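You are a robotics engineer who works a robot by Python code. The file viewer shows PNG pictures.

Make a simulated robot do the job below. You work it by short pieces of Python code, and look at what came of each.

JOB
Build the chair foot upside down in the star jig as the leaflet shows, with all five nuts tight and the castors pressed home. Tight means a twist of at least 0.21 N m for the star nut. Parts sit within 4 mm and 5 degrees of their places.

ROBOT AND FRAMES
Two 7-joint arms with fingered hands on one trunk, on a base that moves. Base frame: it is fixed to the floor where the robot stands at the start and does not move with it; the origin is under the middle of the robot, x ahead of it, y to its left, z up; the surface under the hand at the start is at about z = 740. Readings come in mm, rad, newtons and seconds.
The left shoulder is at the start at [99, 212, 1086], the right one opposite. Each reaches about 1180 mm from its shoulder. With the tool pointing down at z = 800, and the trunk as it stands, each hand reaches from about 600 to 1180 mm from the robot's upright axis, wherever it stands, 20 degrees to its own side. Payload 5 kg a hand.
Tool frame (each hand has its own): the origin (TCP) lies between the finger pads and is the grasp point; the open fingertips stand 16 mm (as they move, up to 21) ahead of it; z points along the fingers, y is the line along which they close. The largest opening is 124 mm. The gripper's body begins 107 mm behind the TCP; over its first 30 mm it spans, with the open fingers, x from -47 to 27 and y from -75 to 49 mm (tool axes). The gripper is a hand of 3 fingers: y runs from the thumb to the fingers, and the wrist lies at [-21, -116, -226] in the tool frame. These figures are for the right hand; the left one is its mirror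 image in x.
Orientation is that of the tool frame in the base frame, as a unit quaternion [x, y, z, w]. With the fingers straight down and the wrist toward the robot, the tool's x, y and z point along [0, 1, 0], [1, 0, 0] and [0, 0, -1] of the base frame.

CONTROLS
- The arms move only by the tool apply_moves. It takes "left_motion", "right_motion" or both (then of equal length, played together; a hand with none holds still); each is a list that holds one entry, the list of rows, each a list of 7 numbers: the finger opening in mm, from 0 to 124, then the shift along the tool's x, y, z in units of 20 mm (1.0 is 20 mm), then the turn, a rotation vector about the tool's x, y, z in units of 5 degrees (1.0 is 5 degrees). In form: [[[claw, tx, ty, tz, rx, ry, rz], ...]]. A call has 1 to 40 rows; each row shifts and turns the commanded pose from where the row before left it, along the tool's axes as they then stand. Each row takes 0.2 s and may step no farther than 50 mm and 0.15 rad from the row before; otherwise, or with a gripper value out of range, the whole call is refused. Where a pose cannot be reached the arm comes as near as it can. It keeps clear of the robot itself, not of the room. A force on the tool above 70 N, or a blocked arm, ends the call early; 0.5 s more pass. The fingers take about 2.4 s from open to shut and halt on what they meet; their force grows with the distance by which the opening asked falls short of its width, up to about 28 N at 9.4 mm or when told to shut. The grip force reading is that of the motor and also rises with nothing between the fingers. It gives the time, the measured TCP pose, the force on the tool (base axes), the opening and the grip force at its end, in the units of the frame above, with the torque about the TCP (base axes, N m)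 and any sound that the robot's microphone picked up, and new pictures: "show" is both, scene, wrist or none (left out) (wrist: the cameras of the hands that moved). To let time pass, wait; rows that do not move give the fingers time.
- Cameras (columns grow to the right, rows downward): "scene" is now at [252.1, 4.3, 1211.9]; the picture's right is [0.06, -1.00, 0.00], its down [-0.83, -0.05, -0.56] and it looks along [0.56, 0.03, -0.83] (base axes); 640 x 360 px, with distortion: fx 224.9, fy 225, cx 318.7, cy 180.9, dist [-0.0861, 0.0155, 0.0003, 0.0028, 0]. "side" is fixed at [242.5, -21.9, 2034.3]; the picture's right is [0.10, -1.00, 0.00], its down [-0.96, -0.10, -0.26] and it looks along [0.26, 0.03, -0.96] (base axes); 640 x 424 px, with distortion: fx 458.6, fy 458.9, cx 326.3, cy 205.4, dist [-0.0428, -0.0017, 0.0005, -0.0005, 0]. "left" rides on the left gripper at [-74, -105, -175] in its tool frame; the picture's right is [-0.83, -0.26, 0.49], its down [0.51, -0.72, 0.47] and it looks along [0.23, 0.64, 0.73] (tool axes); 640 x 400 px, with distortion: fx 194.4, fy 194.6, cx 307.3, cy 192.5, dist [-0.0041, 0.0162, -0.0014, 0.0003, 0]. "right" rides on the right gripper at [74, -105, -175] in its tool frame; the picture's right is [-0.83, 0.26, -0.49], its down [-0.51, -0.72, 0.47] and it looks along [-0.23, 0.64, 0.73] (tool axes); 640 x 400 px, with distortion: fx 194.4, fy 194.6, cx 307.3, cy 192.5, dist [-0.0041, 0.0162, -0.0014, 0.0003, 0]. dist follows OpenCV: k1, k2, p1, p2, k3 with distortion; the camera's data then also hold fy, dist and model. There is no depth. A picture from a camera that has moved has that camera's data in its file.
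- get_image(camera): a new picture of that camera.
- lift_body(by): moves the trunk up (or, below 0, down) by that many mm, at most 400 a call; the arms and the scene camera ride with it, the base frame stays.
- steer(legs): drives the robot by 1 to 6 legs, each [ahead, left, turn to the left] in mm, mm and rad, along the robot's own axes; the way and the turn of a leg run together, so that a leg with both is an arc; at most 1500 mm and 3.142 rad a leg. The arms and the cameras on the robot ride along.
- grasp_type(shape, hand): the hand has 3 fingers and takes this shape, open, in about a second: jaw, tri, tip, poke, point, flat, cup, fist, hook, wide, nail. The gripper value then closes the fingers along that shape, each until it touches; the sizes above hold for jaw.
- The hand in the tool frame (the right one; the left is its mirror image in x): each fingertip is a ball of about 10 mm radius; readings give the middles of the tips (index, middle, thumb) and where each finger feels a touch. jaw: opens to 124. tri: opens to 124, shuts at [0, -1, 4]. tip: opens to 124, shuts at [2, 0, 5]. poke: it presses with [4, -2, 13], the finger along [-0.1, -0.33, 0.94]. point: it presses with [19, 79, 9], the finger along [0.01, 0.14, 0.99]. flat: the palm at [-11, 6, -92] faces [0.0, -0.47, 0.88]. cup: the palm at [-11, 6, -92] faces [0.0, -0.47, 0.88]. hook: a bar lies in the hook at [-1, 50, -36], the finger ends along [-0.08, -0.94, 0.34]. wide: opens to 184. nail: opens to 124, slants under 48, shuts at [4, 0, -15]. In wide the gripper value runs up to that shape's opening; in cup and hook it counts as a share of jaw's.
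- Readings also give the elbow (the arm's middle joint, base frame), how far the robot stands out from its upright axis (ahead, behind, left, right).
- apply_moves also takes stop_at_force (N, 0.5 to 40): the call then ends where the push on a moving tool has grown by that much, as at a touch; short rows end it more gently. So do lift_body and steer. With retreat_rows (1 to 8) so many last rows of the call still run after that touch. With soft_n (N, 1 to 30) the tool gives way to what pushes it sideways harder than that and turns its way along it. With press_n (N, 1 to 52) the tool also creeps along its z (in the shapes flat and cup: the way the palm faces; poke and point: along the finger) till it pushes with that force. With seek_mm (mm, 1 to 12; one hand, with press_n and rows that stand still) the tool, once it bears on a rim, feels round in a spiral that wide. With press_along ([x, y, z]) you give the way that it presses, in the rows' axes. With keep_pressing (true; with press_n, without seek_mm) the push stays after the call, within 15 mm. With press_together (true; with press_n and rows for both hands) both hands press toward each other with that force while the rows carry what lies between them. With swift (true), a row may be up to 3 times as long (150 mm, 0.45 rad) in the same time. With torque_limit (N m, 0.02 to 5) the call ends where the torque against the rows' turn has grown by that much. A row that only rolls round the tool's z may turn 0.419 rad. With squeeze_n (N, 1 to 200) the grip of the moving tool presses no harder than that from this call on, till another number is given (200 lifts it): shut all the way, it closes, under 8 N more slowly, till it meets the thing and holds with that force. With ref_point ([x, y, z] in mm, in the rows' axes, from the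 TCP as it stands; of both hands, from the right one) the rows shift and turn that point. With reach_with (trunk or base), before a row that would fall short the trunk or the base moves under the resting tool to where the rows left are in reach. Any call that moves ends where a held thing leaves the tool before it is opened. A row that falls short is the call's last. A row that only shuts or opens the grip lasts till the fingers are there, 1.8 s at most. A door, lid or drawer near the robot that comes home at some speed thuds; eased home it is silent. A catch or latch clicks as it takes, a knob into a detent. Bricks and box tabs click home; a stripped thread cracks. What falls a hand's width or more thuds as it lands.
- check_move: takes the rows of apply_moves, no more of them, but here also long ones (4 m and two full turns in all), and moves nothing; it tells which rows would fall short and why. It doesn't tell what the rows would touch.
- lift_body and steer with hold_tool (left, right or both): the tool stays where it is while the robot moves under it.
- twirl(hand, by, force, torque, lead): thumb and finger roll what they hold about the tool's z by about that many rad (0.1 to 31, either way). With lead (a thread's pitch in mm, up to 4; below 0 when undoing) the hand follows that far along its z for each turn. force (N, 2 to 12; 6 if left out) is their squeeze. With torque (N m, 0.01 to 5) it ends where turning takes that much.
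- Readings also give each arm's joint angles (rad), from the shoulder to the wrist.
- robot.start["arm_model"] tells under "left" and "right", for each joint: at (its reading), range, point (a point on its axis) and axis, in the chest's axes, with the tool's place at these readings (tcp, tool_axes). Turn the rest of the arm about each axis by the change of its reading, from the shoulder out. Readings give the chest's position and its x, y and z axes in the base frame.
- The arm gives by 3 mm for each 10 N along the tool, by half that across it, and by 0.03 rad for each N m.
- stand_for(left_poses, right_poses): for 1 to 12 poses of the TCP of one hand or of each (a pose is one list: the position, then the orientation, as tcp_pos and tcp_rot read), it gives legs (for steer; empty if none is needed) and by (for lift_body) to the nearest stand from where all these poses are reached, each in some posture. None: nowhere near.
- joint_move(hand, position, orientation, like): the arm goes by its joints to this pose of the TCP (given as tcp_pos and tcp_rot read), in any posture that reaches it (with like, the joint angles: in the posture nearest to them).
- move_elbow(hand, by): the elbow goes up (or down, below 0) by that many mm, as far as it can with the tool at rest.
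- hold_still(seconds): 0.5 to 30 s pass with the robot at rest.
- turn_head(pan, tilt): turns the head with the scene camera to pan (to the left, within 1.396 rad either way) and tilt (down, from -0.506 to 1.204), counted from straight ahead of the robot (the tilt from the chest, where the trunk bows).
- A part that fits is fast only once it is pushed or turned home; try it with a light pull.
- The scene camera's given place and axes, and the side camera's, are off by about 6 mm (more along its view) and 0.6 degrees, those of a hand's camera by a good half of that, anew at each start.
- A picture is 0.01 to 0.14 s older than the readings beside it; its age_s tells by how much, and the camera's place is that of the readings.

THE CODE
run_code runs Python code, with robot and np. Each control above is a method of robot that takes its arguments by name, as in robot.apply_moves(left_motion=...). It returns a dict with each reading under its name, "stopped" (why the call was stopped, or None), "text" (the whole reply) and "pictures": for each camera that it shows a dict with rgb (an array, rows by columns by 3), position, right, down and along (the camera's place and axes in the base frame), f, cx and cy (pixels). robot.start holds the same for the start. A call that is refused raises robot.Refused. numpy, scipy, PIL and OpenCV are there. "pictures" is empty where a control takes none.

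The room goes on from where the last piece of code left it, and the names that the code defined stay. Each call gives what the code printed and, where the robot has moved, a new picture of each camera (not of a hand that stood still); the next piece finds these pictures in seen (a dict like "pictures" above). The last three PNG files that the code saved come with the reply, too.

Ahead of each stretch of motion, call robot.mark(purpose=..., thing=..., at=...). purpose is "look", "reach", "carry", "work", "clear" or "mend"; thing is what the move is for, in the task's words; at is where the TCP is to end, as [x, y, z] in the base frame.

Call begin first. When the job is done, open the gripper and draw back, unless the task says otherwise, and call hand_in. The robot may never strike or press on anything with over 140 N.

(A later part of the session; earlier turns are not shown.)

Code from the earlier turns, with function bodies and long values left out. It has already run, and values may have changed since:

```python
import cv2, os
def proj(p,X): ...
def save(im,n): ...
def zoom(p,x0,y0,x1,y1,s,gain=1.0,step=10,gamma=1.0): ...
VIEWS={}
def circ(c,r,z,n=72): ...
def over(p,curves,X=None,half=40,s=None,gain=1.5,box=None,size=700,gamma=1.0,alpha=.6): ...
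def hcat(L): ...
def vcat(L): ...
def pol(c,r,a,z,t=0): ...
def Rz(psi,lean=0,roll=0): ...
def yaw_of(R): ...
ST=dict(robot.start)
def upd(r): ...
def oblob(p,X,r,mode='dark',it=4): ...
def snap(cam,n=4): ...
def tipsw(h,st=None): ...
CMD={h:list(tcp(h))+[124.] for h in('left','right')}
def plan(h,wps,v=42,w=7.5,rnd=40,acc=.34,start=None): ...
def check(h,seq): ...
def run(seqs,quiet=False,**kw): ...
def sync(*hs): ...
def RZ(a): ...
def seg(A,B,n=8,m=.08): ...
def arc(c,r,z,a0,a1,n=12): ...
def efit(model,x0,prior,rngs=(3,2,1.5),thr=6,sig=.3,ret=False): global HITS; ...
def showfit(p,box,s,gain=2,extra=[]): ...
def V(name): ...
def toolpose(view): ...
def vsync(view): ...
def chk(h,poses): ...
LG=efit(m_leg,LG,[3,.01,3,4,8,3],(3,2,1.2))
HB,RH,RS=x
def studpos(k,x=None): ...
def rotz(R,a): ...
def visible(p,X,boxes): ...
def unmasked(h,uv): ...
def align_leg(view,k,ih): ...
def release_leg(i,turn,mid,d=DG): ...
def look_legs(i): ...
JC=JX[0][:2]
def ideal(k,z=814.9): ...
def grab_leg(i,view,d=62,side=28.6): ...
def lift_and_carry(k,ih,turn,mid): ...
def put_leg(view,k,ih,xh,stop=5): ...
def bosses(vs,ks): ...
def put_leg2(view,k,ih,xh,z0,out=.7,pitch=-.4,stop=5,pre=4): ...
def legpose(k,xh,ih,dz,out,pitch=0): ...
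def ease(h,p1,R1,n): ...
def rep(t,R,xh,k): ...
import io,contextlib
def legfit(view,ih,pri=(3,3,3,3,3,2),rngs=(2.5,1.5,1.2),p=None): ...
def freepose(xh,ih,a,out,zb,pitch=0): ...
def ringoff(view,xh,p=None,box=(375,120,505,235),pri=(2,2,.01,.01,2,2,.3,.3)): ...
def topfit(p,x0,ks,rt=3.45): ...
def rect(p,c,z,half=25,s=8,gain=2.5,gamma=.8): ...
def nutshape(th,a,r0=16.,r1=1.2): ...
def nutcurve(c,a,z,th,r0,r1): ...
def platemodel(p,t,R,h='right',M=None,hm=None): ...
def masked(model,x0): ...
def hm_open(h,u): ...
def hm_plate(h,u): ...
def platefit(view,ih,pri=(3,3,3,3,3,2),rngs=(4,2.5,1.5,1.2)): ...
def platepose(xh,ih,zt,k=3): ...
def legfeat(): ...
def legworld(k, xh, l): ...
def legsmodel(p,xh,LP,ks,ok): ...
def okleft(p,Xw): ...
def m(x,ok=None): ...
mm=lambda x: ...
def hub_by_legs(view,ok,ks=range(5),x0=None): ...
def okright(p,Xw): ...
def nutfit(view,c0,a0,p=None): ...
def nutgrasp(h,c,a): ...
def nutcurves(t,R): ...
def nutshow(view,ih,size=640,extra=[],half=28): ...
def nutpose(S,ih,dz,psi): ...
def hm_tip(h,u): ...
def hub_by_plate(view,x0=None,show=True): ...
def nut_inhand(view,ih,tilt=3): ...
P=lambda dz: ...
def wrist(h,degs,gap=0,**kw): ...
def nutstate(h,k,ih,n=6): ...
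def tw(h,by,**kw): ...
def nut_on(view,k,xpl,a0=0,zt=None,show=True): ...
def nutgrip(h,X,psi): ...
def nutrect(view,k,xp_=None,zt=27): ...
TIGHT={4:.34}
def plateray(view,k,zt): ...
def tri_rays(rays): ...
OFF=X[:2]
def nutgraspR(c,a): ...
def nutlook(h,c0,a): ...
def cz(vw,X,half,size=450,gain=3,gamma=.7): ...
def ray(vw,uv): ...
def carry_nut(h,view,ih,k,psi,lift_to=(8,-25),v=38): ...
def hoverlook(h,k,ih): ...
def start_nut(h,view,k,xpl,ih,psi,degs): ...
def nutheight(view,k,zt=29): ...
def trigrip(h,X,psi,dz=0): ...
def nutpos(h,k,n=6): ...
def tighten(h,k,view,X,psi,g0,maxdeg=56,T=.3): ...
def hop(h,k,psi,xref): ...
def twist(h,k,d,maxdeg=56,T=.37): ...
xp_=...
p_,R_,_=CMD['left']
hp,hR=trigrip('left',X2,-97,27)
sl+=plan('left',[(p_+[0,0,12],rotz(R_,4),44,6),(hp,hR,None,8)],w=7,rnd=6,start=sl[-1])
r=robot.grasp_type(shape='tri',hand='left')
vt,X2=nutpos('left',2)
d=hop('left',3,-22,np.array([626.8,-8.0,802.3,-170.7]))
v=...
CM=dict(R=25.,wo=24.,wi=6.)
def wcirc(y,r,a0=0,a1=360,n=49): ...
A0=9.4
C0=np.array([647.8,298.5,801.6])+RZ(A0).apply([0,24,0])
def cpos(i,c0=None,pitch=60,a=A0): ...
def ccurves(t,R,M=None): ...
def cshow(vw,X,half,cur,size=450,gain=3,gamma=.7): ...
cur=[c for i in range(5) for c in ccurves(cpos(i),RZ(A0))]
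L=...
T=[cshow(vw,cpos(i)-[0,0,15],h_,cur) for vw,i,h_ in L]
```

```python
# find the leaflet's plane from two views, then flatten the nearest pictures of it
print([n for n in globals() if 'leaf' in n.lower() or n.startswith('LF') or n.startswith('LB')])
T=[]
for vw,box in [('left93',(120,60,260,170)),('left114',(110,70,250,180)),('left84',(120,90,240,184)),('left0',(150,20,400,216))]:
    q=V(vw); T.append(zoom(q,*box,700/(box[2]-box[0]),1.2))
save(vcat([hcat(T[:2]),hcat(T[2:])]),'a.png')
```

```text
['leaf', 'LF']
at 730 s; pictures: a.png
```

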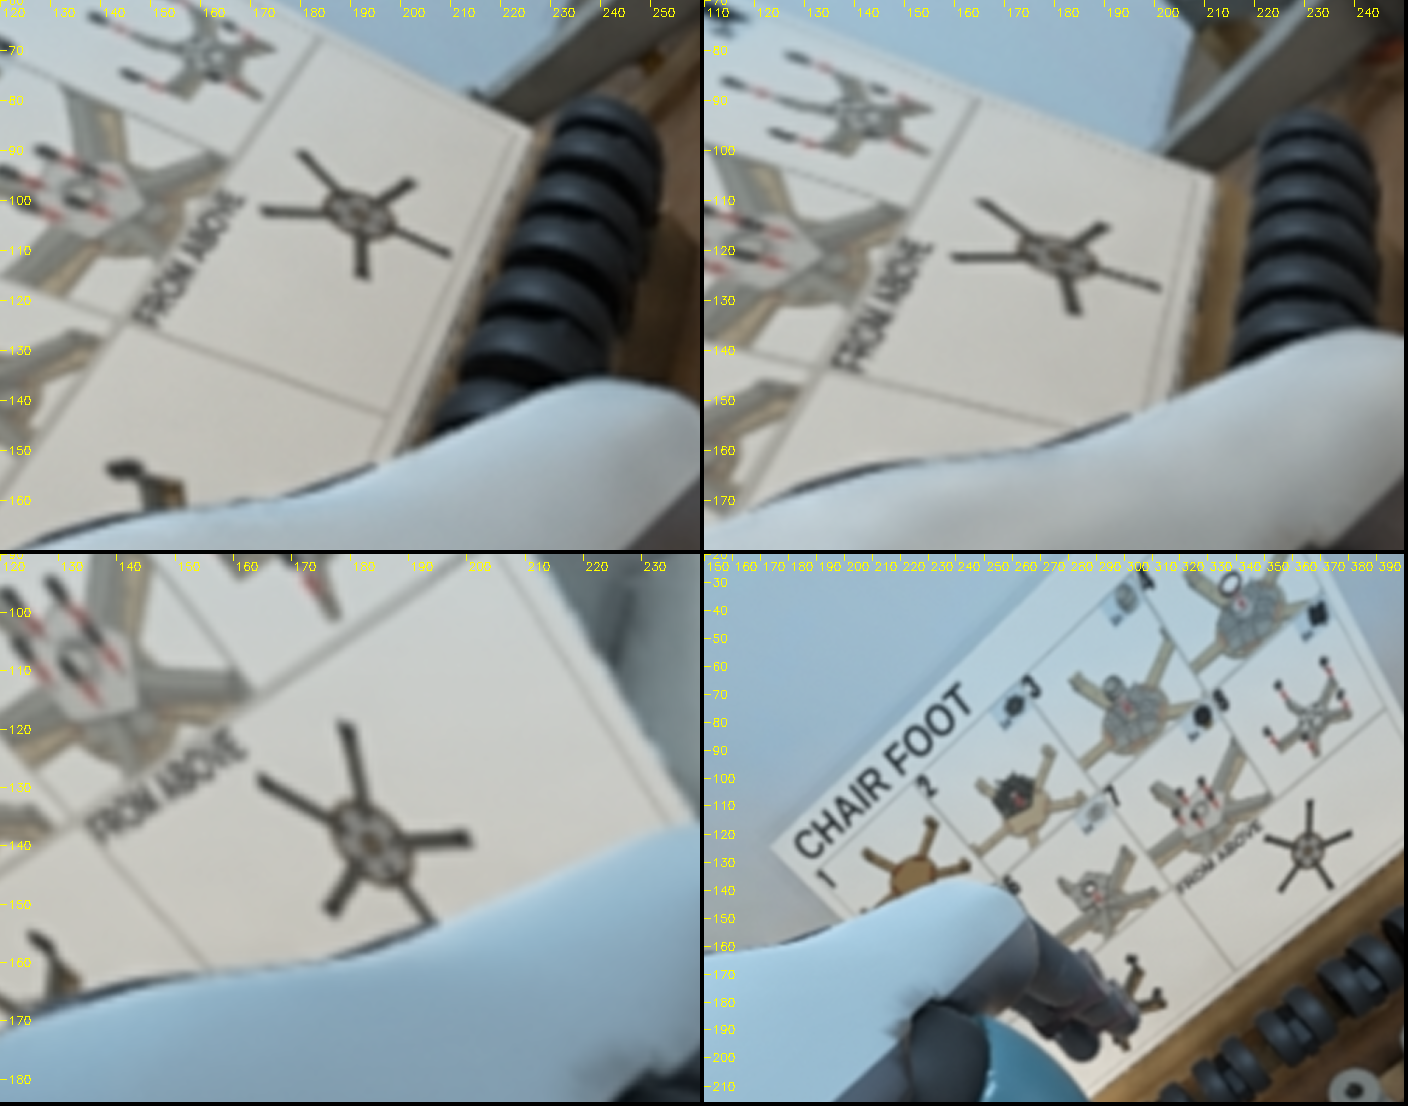

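```python
def wheel_sil(p,t,R,M,n=10):
    """silhouette-forming rim arcs of the two wheels: (X,D) lists"""
    o=R.inv().apply(p['position']-t); ac=np.degrees(np.arctan2(o[2],o[0])); L=[]
    for y0,y1 in((-M['wo'],-M['wi']),(M['wi'],M['wo'])):
        for y,sg in((y0,-1),(y1,1)):
            facing=(o[1]-y)*sg>0
            a0=ac+180 if facing else ac     # a face that is seen shows its far half as outline, a hidden one its near half
            X,D=wcirc(y,M['R']-M.get('ch',0)*0,a0-75,a0+75,n); L.append((t+R.apply(X),R.apply(D)))
    return L
def hit_wheel(p,X,cs,M,eps=.6):
    o=p['position']
    for t,R in cs:
        a=R.inv().apply(o-t); b=R.inv().apply(X-t); f=np.linspace(.55,.997,160)[:,None]; Q=a+(b-a)*f
        if ((np.hypot(Q[:,0],Q[:,2])<M['R']-eps)&(abs(Q[:,1])<M['wo']-eps)&((abs(Q[:,1])>M['wi']+eps)|(np.hypot(Q[:,0],Q[:,2])<M['R']-5))).any(): return True
    return False
CV=['right90','right91','left101','left15','left19','left53','left118','left0','left76','left48','left51','left74']
def cmodel(x,first=False):
    M=dict(R=x[5],wo=x[6],wi=x[7]); R=RZ(x[3]); L=[]
    for j,vw in enumerate(CV):
        p=CP[j]; d=x[8+3*j:11+3*j]; cs=[(cpos(i,x[:3],x[4],x[3])+d,R) for i in range(5)]
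        for t_,R_ in cs:
            for X,D in wheel_sil(p,t_,R_,M):
                if first:
                    h=VIEWS[vw][0]; uv=proj(p,X); L.append(np.array([np.isfinite(u).all() and unmasked(h,u) and not hit_wheel(p,Q,cs,M) for u,Q in zip(uv,X)]))
                else: L.append((p,X,D,dict(n_avg=1)))
    if first: return L
    out=[]
    for j in range(len(CV)):
        sub=[(l,o_) for l,o_ in zip(L[20*j:20*j+20],coks[20*j:20*j+20])]
        X=np.concatenate([l[1][o_] for l,o_ in sub]); D=np.concatenate([l[2][o_] for l,o_ in sub])
        if len(X): out.append((CP[j],X,D,dict(n_avg=1)))
    return out
CP=[V(vw) for vw in CV]
x0=np.r_[C0+[0,-1,0],A0,60,23.5,22.5,6.5,np.zeros(3*len(CV))]; coks=cmodel(x0,True)
xc=efit(cmodel,x0,np.r_[3,3,3,1,1,2,2,2,np.ones(3*len(CV))*1.],(3,2,1.5),thr=5)
T=[]
for vw,i,h_ in L:
    j=CV.index(vw); u=proj(CP[j],cpos(i)-[0,0,5]).astype(int); T.append(showfit(CP[j],(u[0]-h_,u[1]-h_,u[0]+h_,u[1]+h_),225/h_,3))
save(vcat([hcat(T[i:i+3]) for i in(0,3,6)]),'a.png')
```

```text
efit n 518 med 0.20 out 46 x [644.09 320.39 798.88   9.41  60.06  23.46  21.67   6.29   0.66   0.33   1.23  -0.64  -0.57  -0.19   0.63  -0.14   1.44  -0.17   0.54   0.85   0.09   0.51
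   0.21  -1.61   0.36  -1.     0.36  -0.12  -0.16   0.01   0.33  -1.12   0.21  -0.89  -0.32   1.32  -0.21  -1.16  -0.99   0.36  -0.17  -0.33  -1.12   0.42] sd [0.47 0.39 0.52 0.08 0.12 0.08 0.07 0.06 0.49 0.7  0.61 0.52 0.78 0.59 0.54 0.74 0.59 0.46 0.49 0.59 0.45 0.48 0.52 1.7  0.45 0.95 0.46 0.76 0.54 0.54 0.48
 0.74 0.88 0.6  0.68 1.22 0.4  0.99 0.8  0.44 0.69 0.68 0.6  0.65]
at 730 s; pictures: a.png
```

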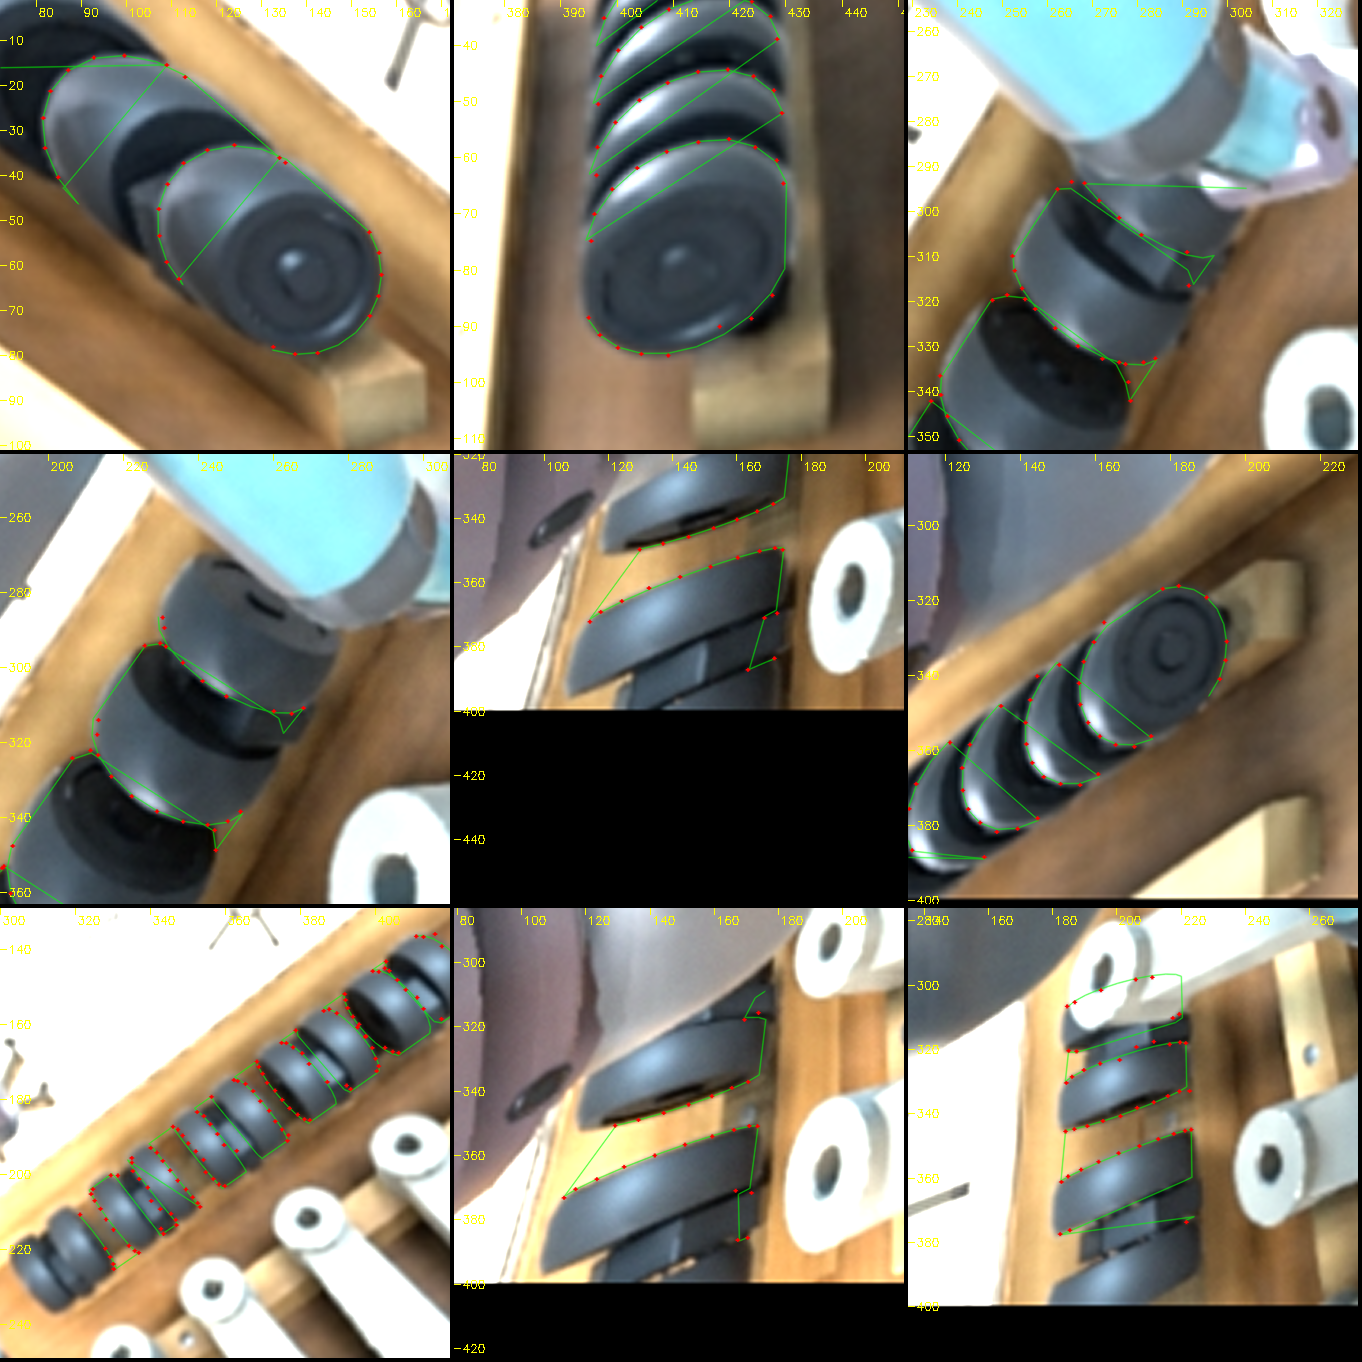

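```python
CM=dict(R=xc[5],wo=xc[6],wi=xc[7]); C0=xc[:3].copy(); A0=xc[3]; RC=RZ(A0); CD={vw:xc[8+3*j:11+3*j] for j,vw in enumerate(CV)}
for nm,obs in [('tl',[('right90',(148.3,88.5)),('left101',(413,99))]),('tr',[('right90',(166,82.7)),('left101',(437.5,95))]),('bl',[('right90',(149,101.3)),('left101',(413.5,112))]),('br',[('right90',(166.5,95.3)),('left101',(437,109))])]:
    X,e=tri_rays([(V(vw)['position']-CD[vw],ray(V(vw),uv)[0]) for vw,uv in obs]); print(nm,RC.inv().apply(X-C0).round(1),e)
def bmodel(x):
    tr_,bw,ye,zt,zb=x; L=[]
    for vw in['right90','right91','left101','left118']:
        p=CP[CV.index(vw)]; W=lambda P:C0+CD[vw]+RC.apply(P); S=[]
        S+=[([tr_-bw,ye,zt],[tr_+bw,ye,zt],6),([tr_-bw,ye,zb],[tr_+bw,ye,zb],6),([tr_+bw,ye,zt],[tr_+bw,ye,zb],4),([tr_-bw,ye,zt],[tr_-bw,ye,zb],4),([tr_+bw,ye,zt],[tr_+bw,ye+(120 if vw=='left101' else 22),zt],12 if vw=='left101' else 4)]
        if vw=='left118': S=[S[1],S[2],S[4],([tr_-bw,ye,zb],[tr_-bw,ye+35,zb],6)]
        for A_,B_,n in S: L.append((p,*seg(W(A_),W(B_),n,.15),{}))
    return L
xb=efit(bmodel,[14,15,-42,-36,-59],[4,3,4,4,2],(3,2,1.5),thr=4)
T=[]
for vw in['right90','left101','left118']:
    p=CP[CV.index(vw)]; W=lambda P:C0+CD[vw]+RC.apply(P); u=proj(p,W([10,-20,-30])).astype(int)
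    ex=[(W(circ([xb[0],0],9,xb[3])),3),(W(circ([xb[0],0],9,xb[3]+8)),4)]
    T.append(showfit(p,(u[0]-32,u[1]-32,u[0]+32,u[1]+32),7,3.5,ex))
save(hcat(T),'a.png')
```

```text
tl [  0.2 -28.2 -30.1] [2.1, 2.1]
tr [ 32.2 -25.2 -34.3] [0.16, 0.16]
bl [ -0.1 -27.2 -55.3] [0.55, 0.55]
br [ 32.7 -25.  -59.6] [1.21, 1.21]
efit n 45 med 0.19 out 11 x [ 16.85  16.31 -38.18 -40.57 -56.76] sd [0.16 0.16 0.56 0.52 0.63]
at 730 s; pictures: a.png
```

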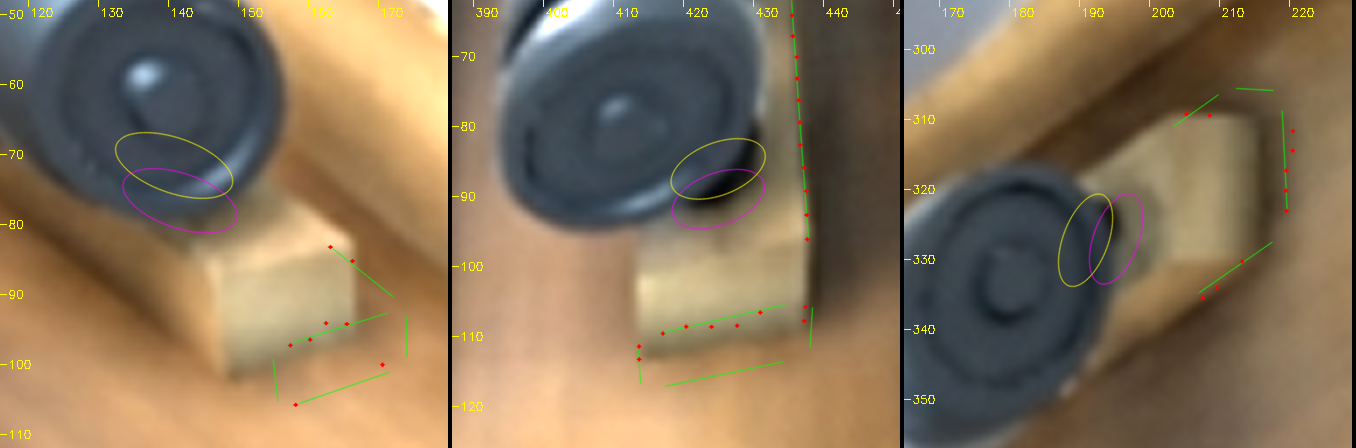

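```python
xb=efit(bmodel,[16.2,16,-26,-34,-58.5],[4,3,4,4,2],(2.5,1.5,1.2),thr=4)
T=[]
for vw in['right90','left101','left118']:
    p=CP[CV.index(vw)]; W=lambda P:C0+CD[vw]+RC.apply(P); u=proj(p,W([10,-15,-25])).astype(int)
    ex=[(W(circ([xb[0],0],9,xb[3])),3)]
    T.append(showfit(p,(u[0]-32,u[1]-32,u[0]+32,u[1]+32),7,3.5,ex))
T2=[]
for vw,X in [('left48',[16,30,-34]),('left76',[16,210,-34]),('left81',[16,255,-34])]:
    p=V(vw); W=lambda P:C0+CD.get(vw,0)+RC.apply(P); T2.append(cshow(vw,W(X),36,[(W([[xb[0]+s*xb[1],-26,xb[3]],[xb[0]+s*xb[1],266,xb[3]]]),1) for s in(-1,1)]+[(W([[xb[0],-26,xb[3]],[xb[0],266,xb[3]]]),0)],448))
save(vcat([hcat(T),hcat(T2)]),'a.png')
```

```text
efit n 86 med 0.15 out 1 x [ 16.68  15.99 -25.42 -34.41 -61.09] sd [0.13 0.1  0.23 0.24 0.33]
at 730 s; pictures: a.png
```

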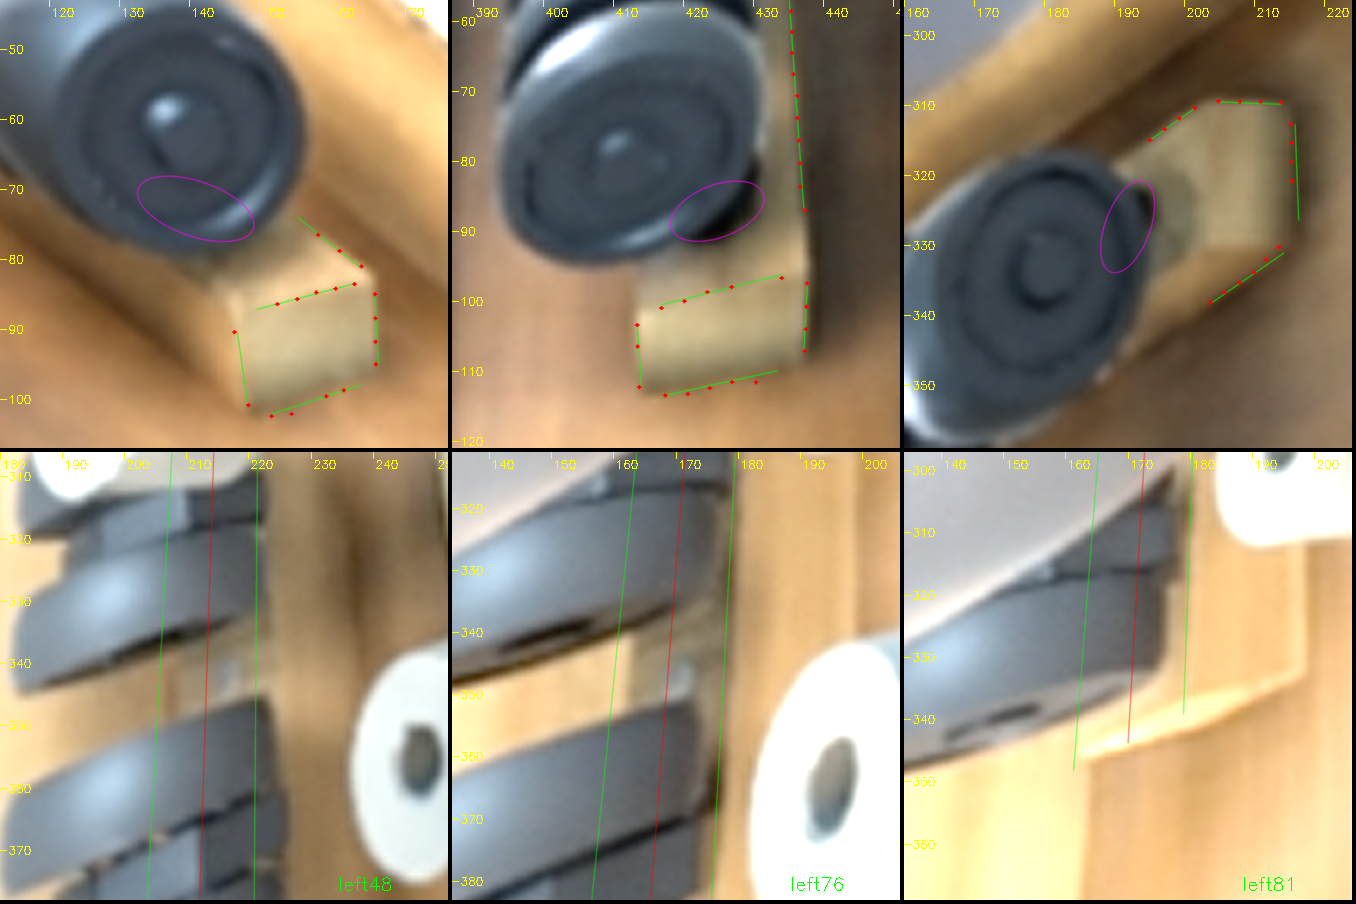

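```python
TR=16.6; HC=34.4
d=hop('left',4,40,np.array([626.8,-8.0,802.3,-170.7]))
if d is not None and np.linalg.norm(d)<4.5 and abs(ST['left_wrist_force'][2])<2:
    vb=[k for k in VIEWS if k.startswith('left')][-1]; v=twist('left',4,d,40,T=.36); save(hcat([nutrect(vb,4),nutrect(v,4)]),'b.png')
```

```text
22 every row is in reach [(676, 42, 833), (676, 42, 843), (675, 42, 852), (672, 42, 857), (668, 43, 859), (662, 44, 859), (656, 45, 859), (650, 45, 859), (644, 46, 859), (637, 47, 859), (631, 48, 859), (625, 49, 858), (619, 50, 858), (613, 51, 858), (607, 51, 858), (601, 52, 858), (598, 53, 857), (595, 53, 853), (594, 53, 844), (594, 53, 839), (594, 53, 833), (594, 53, 828)]
t 737.0 stopped None
left [596.6  54.2 828.2] yaw 39.59 tilt [ 0.21 -0.1 ] F [0.2, -0.1, -0.2] T [-0.02, -0.01, 0.02] gap 43.9 gf 0.1
   q [1.511, 0.559, -1.599, 2.065, 0.56, -1.894, 2.143] elb [439.9, 436.4, 1095.1] tips [[-12.7, 30.3, 4.8], [11.6, 31.3, 5.0], [0.4, -31.6, 2.7]]
   err [ 1.92  0.51 -0.4 ] [-0.1  -0.21 -0.41]
    ["left joints allow a turn about the tool's z of: [1.92, -0.698]"]
nut 4 in tool [ 1.34 -1.59 -1.48] by hole [ 1.22 -1.42 -1.48]
vsync [-0.1 -0.6  0.3] [-0.04  0.03  0.19]
corr [-3.1 -0.9 -0. ]
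closed F [0.5, -1.3, -0.2] T [-0.01, -0.08, -0.04] [[-8.3, 14.1, 4.3], [9.8, 12.0, 3.7], [1.4, -14.6, 3.3]]
t 744.1 stopped stopped in row 15 (left hand): the torque grew by the amount asked; the commanded pose is now the measured one
left [592.4  57.3 827.3] yaw 10.30 tilt [0.16 0.01] F [-0.7, 2.2, -1.1] T [-0.01, -0.07, 0.3] gap 19.7 gf 28.0
   q [1.583, 0.691, -1.703, 2.159, 0.459, -1.539, 1.758] elb [418.5, 488.5, 1130.3] tips [[-11.4, 20.5, 5.0], [13.4, 14.0, 4.5], [-0.4, -17.9, 3.2]]
    ['left_touch: [[-10.5, 13.8, 4.8], [8.6, 9.0, 3.3], [-2.5, -11.9, 2.8]]', "left joints allow a turn about the tool's z of: [1.396, -1.222]", 'stopped in row 15 (left hand): the torque grew by the amount asked; the commanded pose is now the measured one']
turned 29.3
at 744 s; pictures: scene, left, side, a.png, b.png
```

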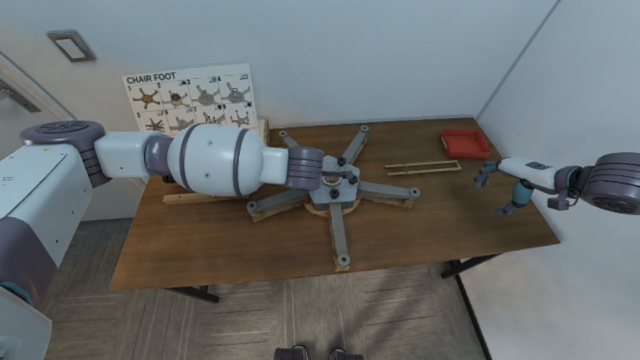

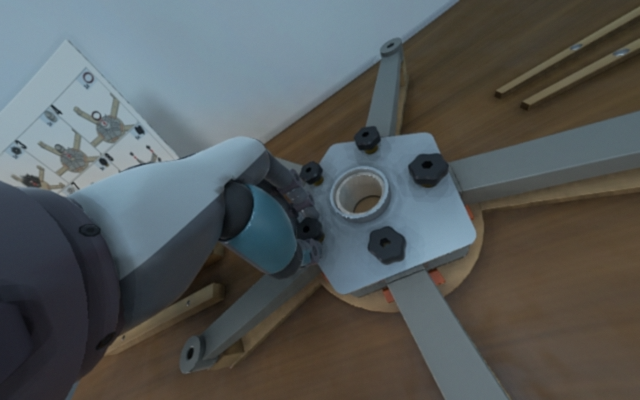

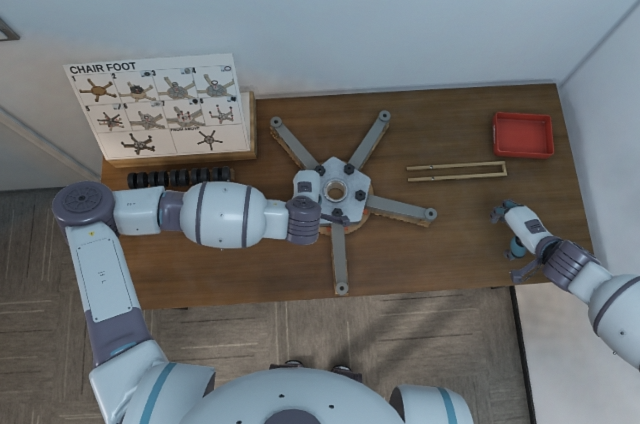

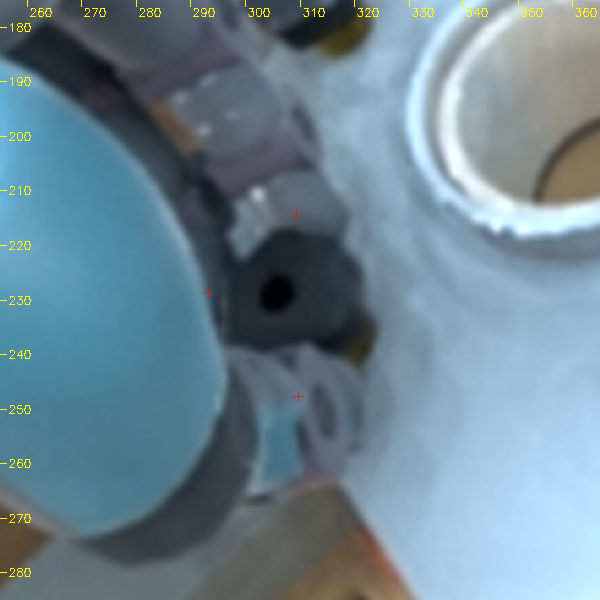

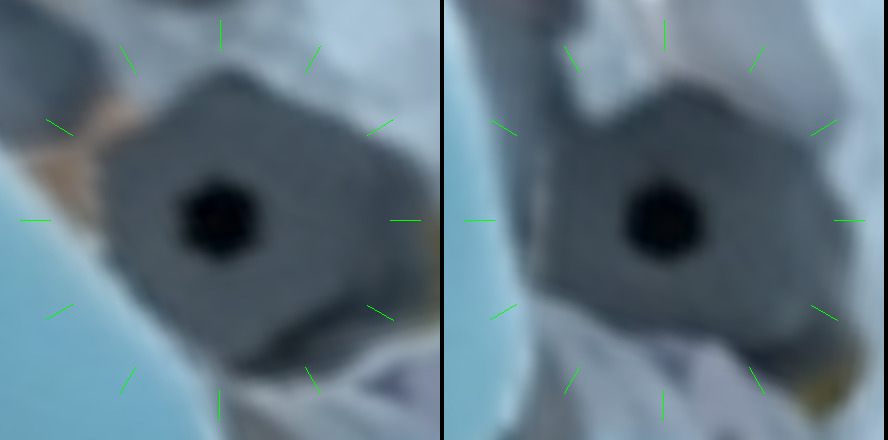

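```python
TIGHT[4]=.30
save(hcat([zoom(V('right90'),190,0,300,130,6,1.6),zoom(V('left101'),440,0,550,150,5.2,1.6)]),'a.png')
```

```text
at 744 s; pictures: a.png
```

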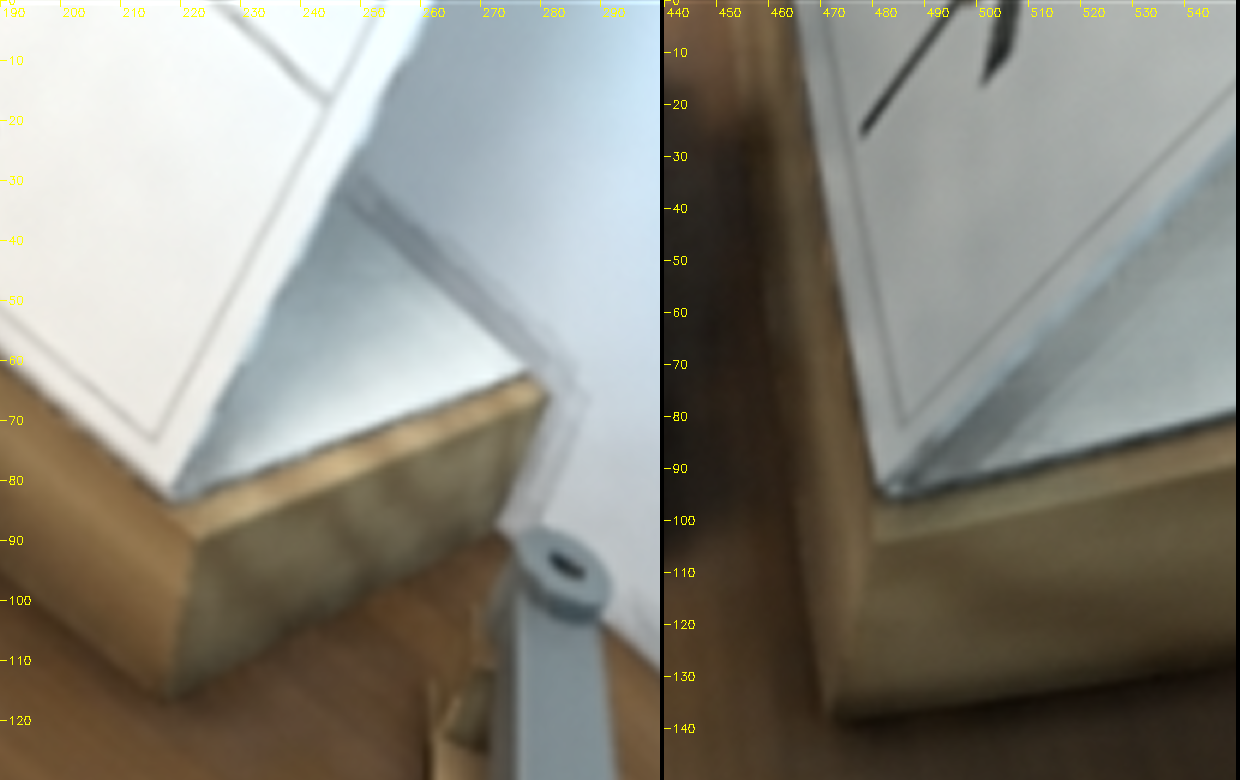

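```python
for nm,obs in [('stand top',[('right90',(222.3,90)),('left101',(480.5,104))]),('stand foot',[('right90',(218.5,116)),('left101',(472,137))]),('leaflet foot',[('right90',(218,83)),('left101',(481,94))]),('leg tip in picture',[('left101',(477.8,26.5)),('right111',(69,27))])][:3]:
    X,e=tri_rays([(V(vw)['position'],ray(V(vw),uv)[0]) for vw,uv in obs]); print(nm,X.round(1),RC.inv().apply(X-C0).round(1),e)
    if nm=='leaflet foot': LFt=X
# slope of the leaflet's right edge: intersect a ray with the plane through the foot, normal to the row
nrm=RC.apply([0,1,0]); q=V('right90'); d_=ray(q,(258,5))[0]; X=q['position']+d_*np.dot(LFt-q['position'],nrm)/np.dot(d_,nrm); print(RC.inv().apply(X-LFt).round(1))
for k in range(5): print(k,ideal(k).round(1))
def tryk(k,psi):
    B=ideal(k); R=Rz(psi); p=B+[0,0,38]-R.apply([0,TR,0]); return chk('left',[((600,200,930),9),(p+[0,0,60],psi),(p,psi)])[:70].replace('\n',' ')
for k,ps in [(0,(-80,-30,9)),(1,(-100,-60,-30,9)),(2,(-117,-60,-27,9)),(3,(-45,9,45)),(4,(9,27))]:
    for psi in ps: print(k,psi,tryk(k,psi))
print(chk('left',[(cpos(0)+[0,0,60],9.4),(cpos(0)+[0,0,4],9.4),(cpos(4)+[0,0,60],9.4),(cpos(4)+[0,0,4],9.4),(cpos(4)+[0,0,130],9.4)]))
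```

```text
stand top [727.  239.2 797.6] [ 68.5 -93.7  -1.3] [0.2, 0.2]
stand foot [727.1 236.4 745. ] [ 68.2 -96.4 -53.9] [0.11, 0.11]
leaflet foot [725.9 248.8 802.6] [ 69.  -84.    3.8] [0.33, 0.33]
[ 57.    0.  103.6]
0 [360.7 -51.3 814.9]
1 [ 586.7 -274.1  814.9]
2 [ 868.5 -128.   814.9]
3 [816.6 185.1 814.9]
4 [502.7 232.5 814.9]
0 -80 4 rows: left hand would fall short: row 3 (row 3: joint 4 at its end (
0 -30 3 rows: left hand would fall short: row 2, 3 (row 2: joint 4 at its en
0 9 3 rows: left hand would fall short: row 2, 3 (row 2: joint 4 at its en
1 -100 5 rows: every row is in reach
1 -60 4 rows: every row is in reach
1 -30 3 rows: every row is in reach
1 9 3 rows: every row is in reach
2 -117 5 rows: left hand would fall short: row 4, 5 (row 4: the arm is stretc
2 -60 4 rows: every row is in reach
2 -27 3 rows: every row is in reach
2 9 3 rows: every row is in reach
3 -45 4 rows: every row is in reach
3 9 3 rows: every row is in reach
3 45 3 rows: every row is in reach
4 9 3 rows: left hand would fall short: row 2 (row 2: joint 4 at its end (
4 27 3 rows: left hand would fall short: row 2 (row 2: joint 4 at its end (
5 rows: every row is in reach
at 744 s; pictures: scene, side
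```

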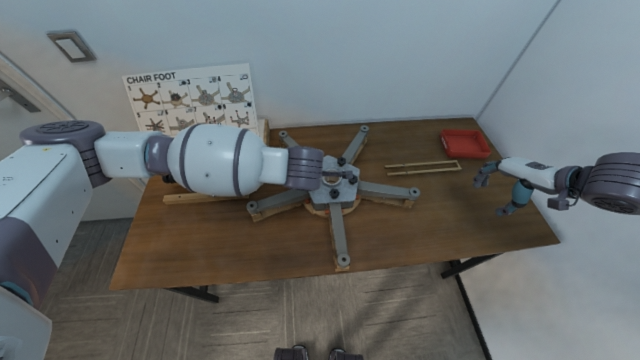

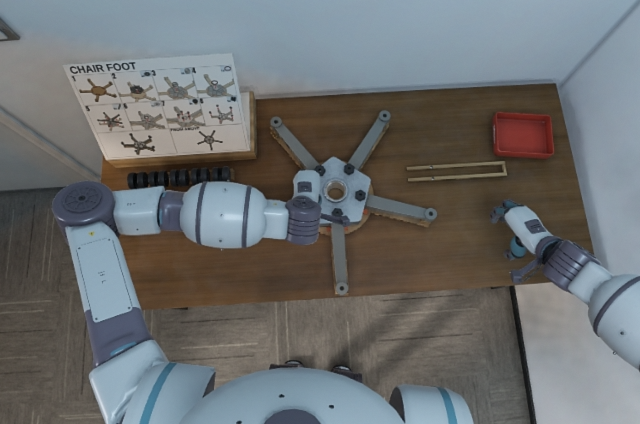

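```python
def tryk(k,psi,up=45,via=None):
    B=ideal(k); R=Rz(psi); p=B+[0,0,38]-R.apply([0,TR,0]); t=chk('left',[((640,320,900),9)]+(via or [])+[(p+[0,0,up],psi),(p,psi)]); return t[:150].replace('\n',' ')
for k,ps in [(0,(-120,-140,-171,-200)),(4,(9,-10,-30,-63)),(2,(-80,-95)),(1,(-120,-140))]:
    for psi in ps: print(k,psi,tryk(k,psi,via=[((560,120,900),psi*.6)] if k==0 else None))
```

```text
0 -120 6 rows: every row is in reach
0 -140 7 rows: every row is in reach
0 -171 7 rows: every row is in reach
0 -200 7 rows: every row is in reach
4 9 3 rows: left hand would fall short: row 2 (row 2: joint 4 at its end (1 is at the shoulder); short by 7.0 mm and 0.0 rad; another posture of the arm r
4 -10 3 rows: every row is in reach
4 -30 3 rows: every row is in reach
4 -63 4 rows: every row is in reach
2 -80 4 rows: every row is in reach
2 -95 5 rows: every row is in reach
1 -120 5 rows: every row is in reach
1 -140 6 rows: every row is in reach
at 744 s; pictures: scene, side
```

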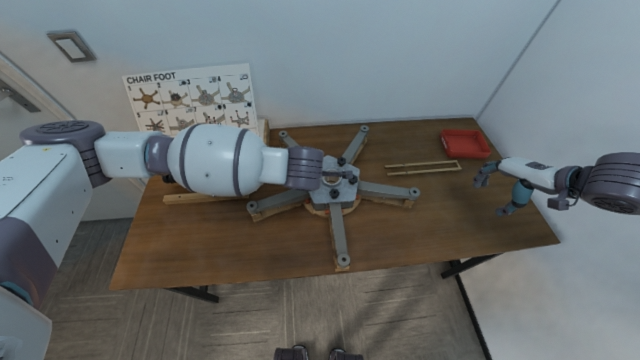

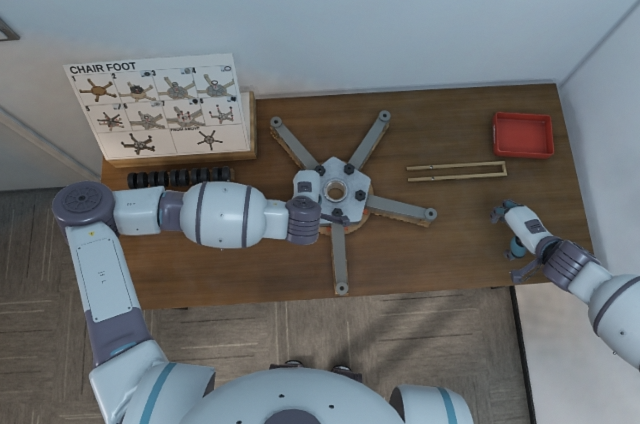

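```python
vpk=snap('right',8)
LV=[k for k in VIEWS if k.startswith('left')][-12:]+[vpk]
def boxes_foot(xq,cast=()):
    B=[(np.r_[xq[:2],xq[2]],RZ(xq[3]+72*j),[0,-66,-5],[90,66,0]) for j in range(5)]
    B+=[(studpos(j,xq),RZ(0),[-17,-17,0],[17,17,29]) for j in range(5)]
    return B+list(cast)
def okfoot(h,xq,hm=None,cast=()):
    B=boxes_foot(xq,cast); hm=hm or (lambda h,u:hm_tip(h,u) and unmasked(h,u))
    return lambda p,Xw:np.array([np.isfinite(u).all() and hm(h,u) and visible(p,X,B) for u,X in zip(proj(p,Xw),Xw)])
def legfeat2():
    xi_,xj,w0,w1,z1,rb=LG; tp_=lambda s,sg:[s,sg*(w0+(w1-w0)*(s-xj)/(180-xj)),z1*(s-xj)/(180-xj)]
    return [seg(tp_(28,sg),tp_(172,sg),18)+({},) for sg in(-1,1)]+[arc([200,0],RS,17.6,0,330,12)+({},)]
LF=legfeat2(); DAT=[]
for vw in LV:
    with contextlib.redirect_stdout(io.StringIO()): xq,p=hub_by_plate(vw)
    n_=sum(len(h_[2]) for h_ in HITS); DAT.append((vw,p,xq)); print(vw,xq.round(2),n_,round(yaw_of(toolpose(vw)[1])))
def hubx(xq,dz=0): return np.array([xq[0]+OFF[0],xq[1]+OFF[1],xq[2]+13.7+dz,xq[3]])
def lm(x,first=False):
    L=[]
    for j,(vw,p,xq) in enumerate(DAT):
        e=x[16+4*j:20+4*j]; ls=legsmodel(p,hubx(xq,x[15])+e,x[:15].reshape(5,3),range(5),okfoot(VIEWS[vw][0],xq) if first else None)
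        if first: L.append(np.concatenate([l[4] for l in ls]))
        else:
            o_=loks[j]; L.append((p,np.concatenate([l[1] for l in ls])[o_],np.concatenate([l[2] for l in ls])[o_],{}))
    return L
x0=np.zeros(16+4*len(DAT)); loks=lm(x0,True)
with contextlib.redirect_stdout(io.StringIO()) as f_: xl_=efit(lm,x0,np.r_[[1,1,1.]*5,1.5,[.3,.3,.4,.12]*len(DAT)],(3,2,1.5),thr=5)
print(f_.getvalue()[:40]); LP=xl_[:15].reshape(5,3); DZL=xl_[15]; print(LP.round(2),DZL.round(2))
def socket(k,xq): t_,R_=legworld(k,hubx(xq,DZL),LP[k]); return t_+R_.apply([200,0,17.6])
xm=np.mean([d_[2] for d_ in DAT],0); print(xm)
for k in range(5): print(k,socket(k,xm).round(1),(socket(k,xm)-ideal(k)).round(1))
vs3=snap('side',6); bosses(vs3,[0,1,2,3,4])
```

```text
left132 [ 627.72   -7.19  802.29 -170.86] 58 -114
left133 [ 627.65   -7.23  802.29 -170.86] 61 -114
left134 [ 626.97   -8.63  802.39 -170.86] 66 -80
left135 [ 626.58   -8.18  802.38 -170.85] 67 -123
left136 [ 627.33   -7.88  802.5  -170.75] 66 -123
left137 [ 627.39   -8.56  803.07 -170.87] 65 -97
left138 [ 626.72   -7.27  802.1  -171.  ] 69 -97
left139 [ 627.22   -9.07  802.8  -170.84] 62 -143
left140 [ 626.69  -10.47  801.99 -170.83] 66 -22
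left141 [ 623.54   -9.91  802.2  -170.96] 60 -77
left142 [ 625.14   -9.17  802.16 -170.92] 66 40
left143 [ 625.31   -9.54  800.96 -170.99] 58 10
right144 [ 624.77   -8.24  803.07 -171.17] 60 15
efit n 1332 med 0.23 out 67 x [ 5.64  1.
[[ 5.64  1.12  0.18]
 [ 8.71  0.69  0.24]
 [ 6.47 -1.99  0.51]
 [ 5.78 -1.21  0.09]
 [ 3.03 -0.13  1.1 ]] -3.16
[ 626.38787553   -8.56479884  802.32333383 -170.90395385]
0 [355.6 -53.4 812.2] [-5.  -2.1 -2.7]
1 [ 585.9 -283.7  812.2] [-0.8 -9.6 -2.7]
2 [ 874.  -133.4  812.2] [ 5.5 -5.4 -2.7]
3 [822.8 186.6 812.2] [ 6.2  1.5 -2.7]
4 [499.9 233.2 812.2] [-2.9  0.7 -2.7]
boss 0 off [-1.   0.7] 10.7
boss 1 off [-0.4 -2.6] 10.9
boss 2 off [ 1.9 -2.5] 10.2
boss 3 off [ 1.9 -0.8] 10.4
boss 4 off [-1.7 -3.5] 17.2
at 744 s; pictures: none, as the robot has not moved
```

```python
OBS={k:[] for k in range(5)}
allv=[k for k in VIEWS if k[:4] in('left','righ') and k[-3:].isdigit() and int(k[-3:])>=104]+[vpk]
XQ={}
for vw in dict.fromkeys(allv):
    h=VIEWS[vw][0]; p=V(vw)
    if np.linalg.norm(p['position'][:2]-JC[:2])>420: continue
    try:
        with contextlib.redirect_stdout(io.StringIO()): xq,p=hub_by_plate(vw)
    except Exception: continue
    if sum(len(h_[2]) for h_ in HITS)<36: continue
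    XQ[vw]=xq; Rq=RZ(xq[3]+170.85)
    for k in range(5):
        B=pol(xq[:2]+OFF,271,xq[3]+72*k,xq[2]+13); u=proj(p,B)
        if np.isfinite(u).all() and okfoot(h,xq)(p,B[None])[0] and 20<u[0]<620 and 20<u[1]<380:
            c=oblob(p,B,10.5)[0]; d_=(c-p['position']); d_/=np.linalg.norm(d_)
            if np.linalg.norm(c-B)<7: OBS[k].append((vw,Rq.inv().apply(p['position']-xq[:3]),Rq.inv().apply(d_),Rq.inv().apply(c-xq[:3])))
SOCK={}
for k in range(5):
    a_=-170.85+72*k; print(k,[(o[0],RZ(a_).inv().apply(o[3]-[*OFF,0])[:2].round(1).tolist(),round(np.linalg.norm(o[2][:2])/abs(o[2][2]),1)) for o in OBS[k]])
    if len(OBS[k])>1:
        X,e=tri_rays([(o[1],o[2]) for o in OBS[k]]); print('   ',RZ(a_).inv().apply(X-[*OFF,0]).round(2),e)
```

```text
0 [('right123', [270.7, -1.1], np.float64(0.8)), ('right124', [271.1, -1.2], np.float64(0.8)), ('right127', [270.9, -0.8], np.float64(1.0)), ('right128', [271.0, -1.2], np.float64(1.2)), ('left135', [271.6, 0.0], np.float64(2.0)), ('left136', [270.9, -0.6], np.float64(2.0)), ('left137', [270.5, -0.6], np.float64(1.4)), ('left139', [271.7, -0.5], np.float64(2.1))]
    [270.43  -0.67  13.52] [0.13, 0.34, 0.2, 0.16, 0.4, 0.24, 0.37, 0.11]
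1 [('left119', [271.0, -0.9], np.float64(1.9)), ('left120', [271.1, -0.2], np.float64(1.9)), ('left122', [273.4, -1.2], np.float64(3.3)), ('left125', [273.3, -0.3], np.float64(3.3)), ('left126', [272.5, -0.3], np.float64(4.0)), ('left134', [271.9, 0.7], np.float64(1.7)), ('left137', [271.5, 0.1], np.float64(1.7)), ('left138', [271.4, -0.2], np.float64(1.9)), ('left141', [271.7, 0.5], np.float64(2.2))]
    [270.73  -0.11  13.5 ] [0.92, 0.33, 0.63, 0.43, 0.14, 0.74, 0.14, 0.18, 0.43]
2 [('right111', [271.0, 0.6], np.float64(2.0)), ('right112', [270.5, 1.2], np.float64(2.0)), ('left118', [271.7, 1.1], np.float64(1.5)), ('left119', [272.5, 0.4], np.float64(2.1)), ('left120', [272.7, 0.2], np.float64(2.1)), ('left140', [271.4, 1.3], np.float64(1.8)), ('left143', [270.9, 1.1], np.float64(2.0))]
    [269.14   0.77  14.25] [0.43, 0.58, 0.37, 0.35, 0.45, 0.44, 0.32]
3 [('right110', [271.3, 1.1], np.float64(2.1)), ('right111', [271.2, -0.0], np.float64(1.8)), ('right112', [271.7, 0.3], np.float64(1.9)), ('right130', [271.9, 1.8], np.float64(2.2)), ('right131', [271.2, 1.2], np.float64(1.9)), ('left142', [272.0, 1.5], np.float64(1.9))]
    [267.38   1.72  15.17] [0.28, 0.72, 0.34, 0.84, 0.5, 0.27]
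4 [('right110', [270.5, 2.5], np.float64(1.5)), ('right123', [271.0, 3.2], np.float64(1.9)), ('right124', [271.6, 3.6], np.float64(2.0)), ('left143', [271.4, 2.7], np.float64(1.4))]
    [271.06   3.02  13.05] [0.79, 0.18, 0.76, 0.25]
at 744 s; pictures: none, as the robot has not moved
```

```python
ST_T={0:-.7,1:-.1,2:.8,3:1.1,4:3.0}
def socket(k,xq): return pol(xq[:2]+OFF,270.5,xq[3]+72*k,xq[2]+13.5,ST_T[k])
IHC0=np.array([0,-.5,4.0])
def castgrasp(c,a=None): R=Rz(A0 if a is None else a); return np.array(c)-R.apply(IHC0),R
sync('left'); p_,R_,_=CMD['left']
robot.mark(purpose='clear',thing='star nut',at=(p_+[0,0,30]).tolist())
r=run({'left':[(p_,R_,42)]},quiet=True); sync('left'); CMD['left'][2]=42; p_,R_,_=CMD['left']
gp,gR=castgrasp(cpos(0))
s=plan('left',[(p_+[0,0,36],None,44,12),(gp+[0,0,62],gR,68),(gp+[0,0,24],None,None,14),(gp,None,None,8)],v=38,rnd=[14,24,5])
print(len(s),check('left',s).split('\n')[0],[tuple(int(z) for z in a[0]) for a in s])
robot.mark(purpose='reach',thing='castor',at=gp.tolist())
r=run({'left':s}); vc=snap('left',8); p=V(vc)
def castcurves(t,R,stem=True):
    c=ccurves(t,R); W=lambda X:t+R.apply(X)
    if stem: c+=[(W(circ([TR,0],8.5,-HC)),3),(W(circ([TR,0],5,-HC-22)),0)]
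    return c
save(over(p,castcurves(cpos(0),RC)+[(t_,4) for t_ in tipsw('left')],box=(240,160,380,300),size=1000,gain=2.5,gamma=.8,alpha=.4),'a.png')
```

```text
18 every row is in reach [(592, 57, 833), (592, 57, 845), (592, 58, 856), (594, 69, 863), (599, 93, 863), (606, 128, 863), (613, 163, 864), (620, 199, 864), (627, 235, 864), (634, 271, 864), (640, 300, 864), (643, 316, 858), (644, 320, 846), (644, 320, 832), (644, 320, 823), (644, 320, 815), (644, 320, 808), (644, 320, 802)]
t 749.5 stopped None
left [645.1 320.1 803.5] yaw 9.08 tilt [0.22 0.26] F [-0.5, -0.6, 1.4] T [0.04, -0.07, 0.02] gap 66.0 gf 0.2
   q [1.571, 1.162, -1.695, 2.04, 0.494, -1.018, 1.433] elb [262.8, 640.2, 1193.3] tips [[-12.0, 43.4, 5.1], [11.9, 42.6, 4.4], [0.8, -43.9, 3.4]]
   err [ 0.51 -0.37  0.62] [ 0.26 -0.22 -0.32]
    ['left_touch: [-, [11.8, 67.8, -5.0], -]', "left joints allow a turn about the tool's z of: [0.698, -1.92]"]
at 749 s; pictures: scene, left, side, a.png
```

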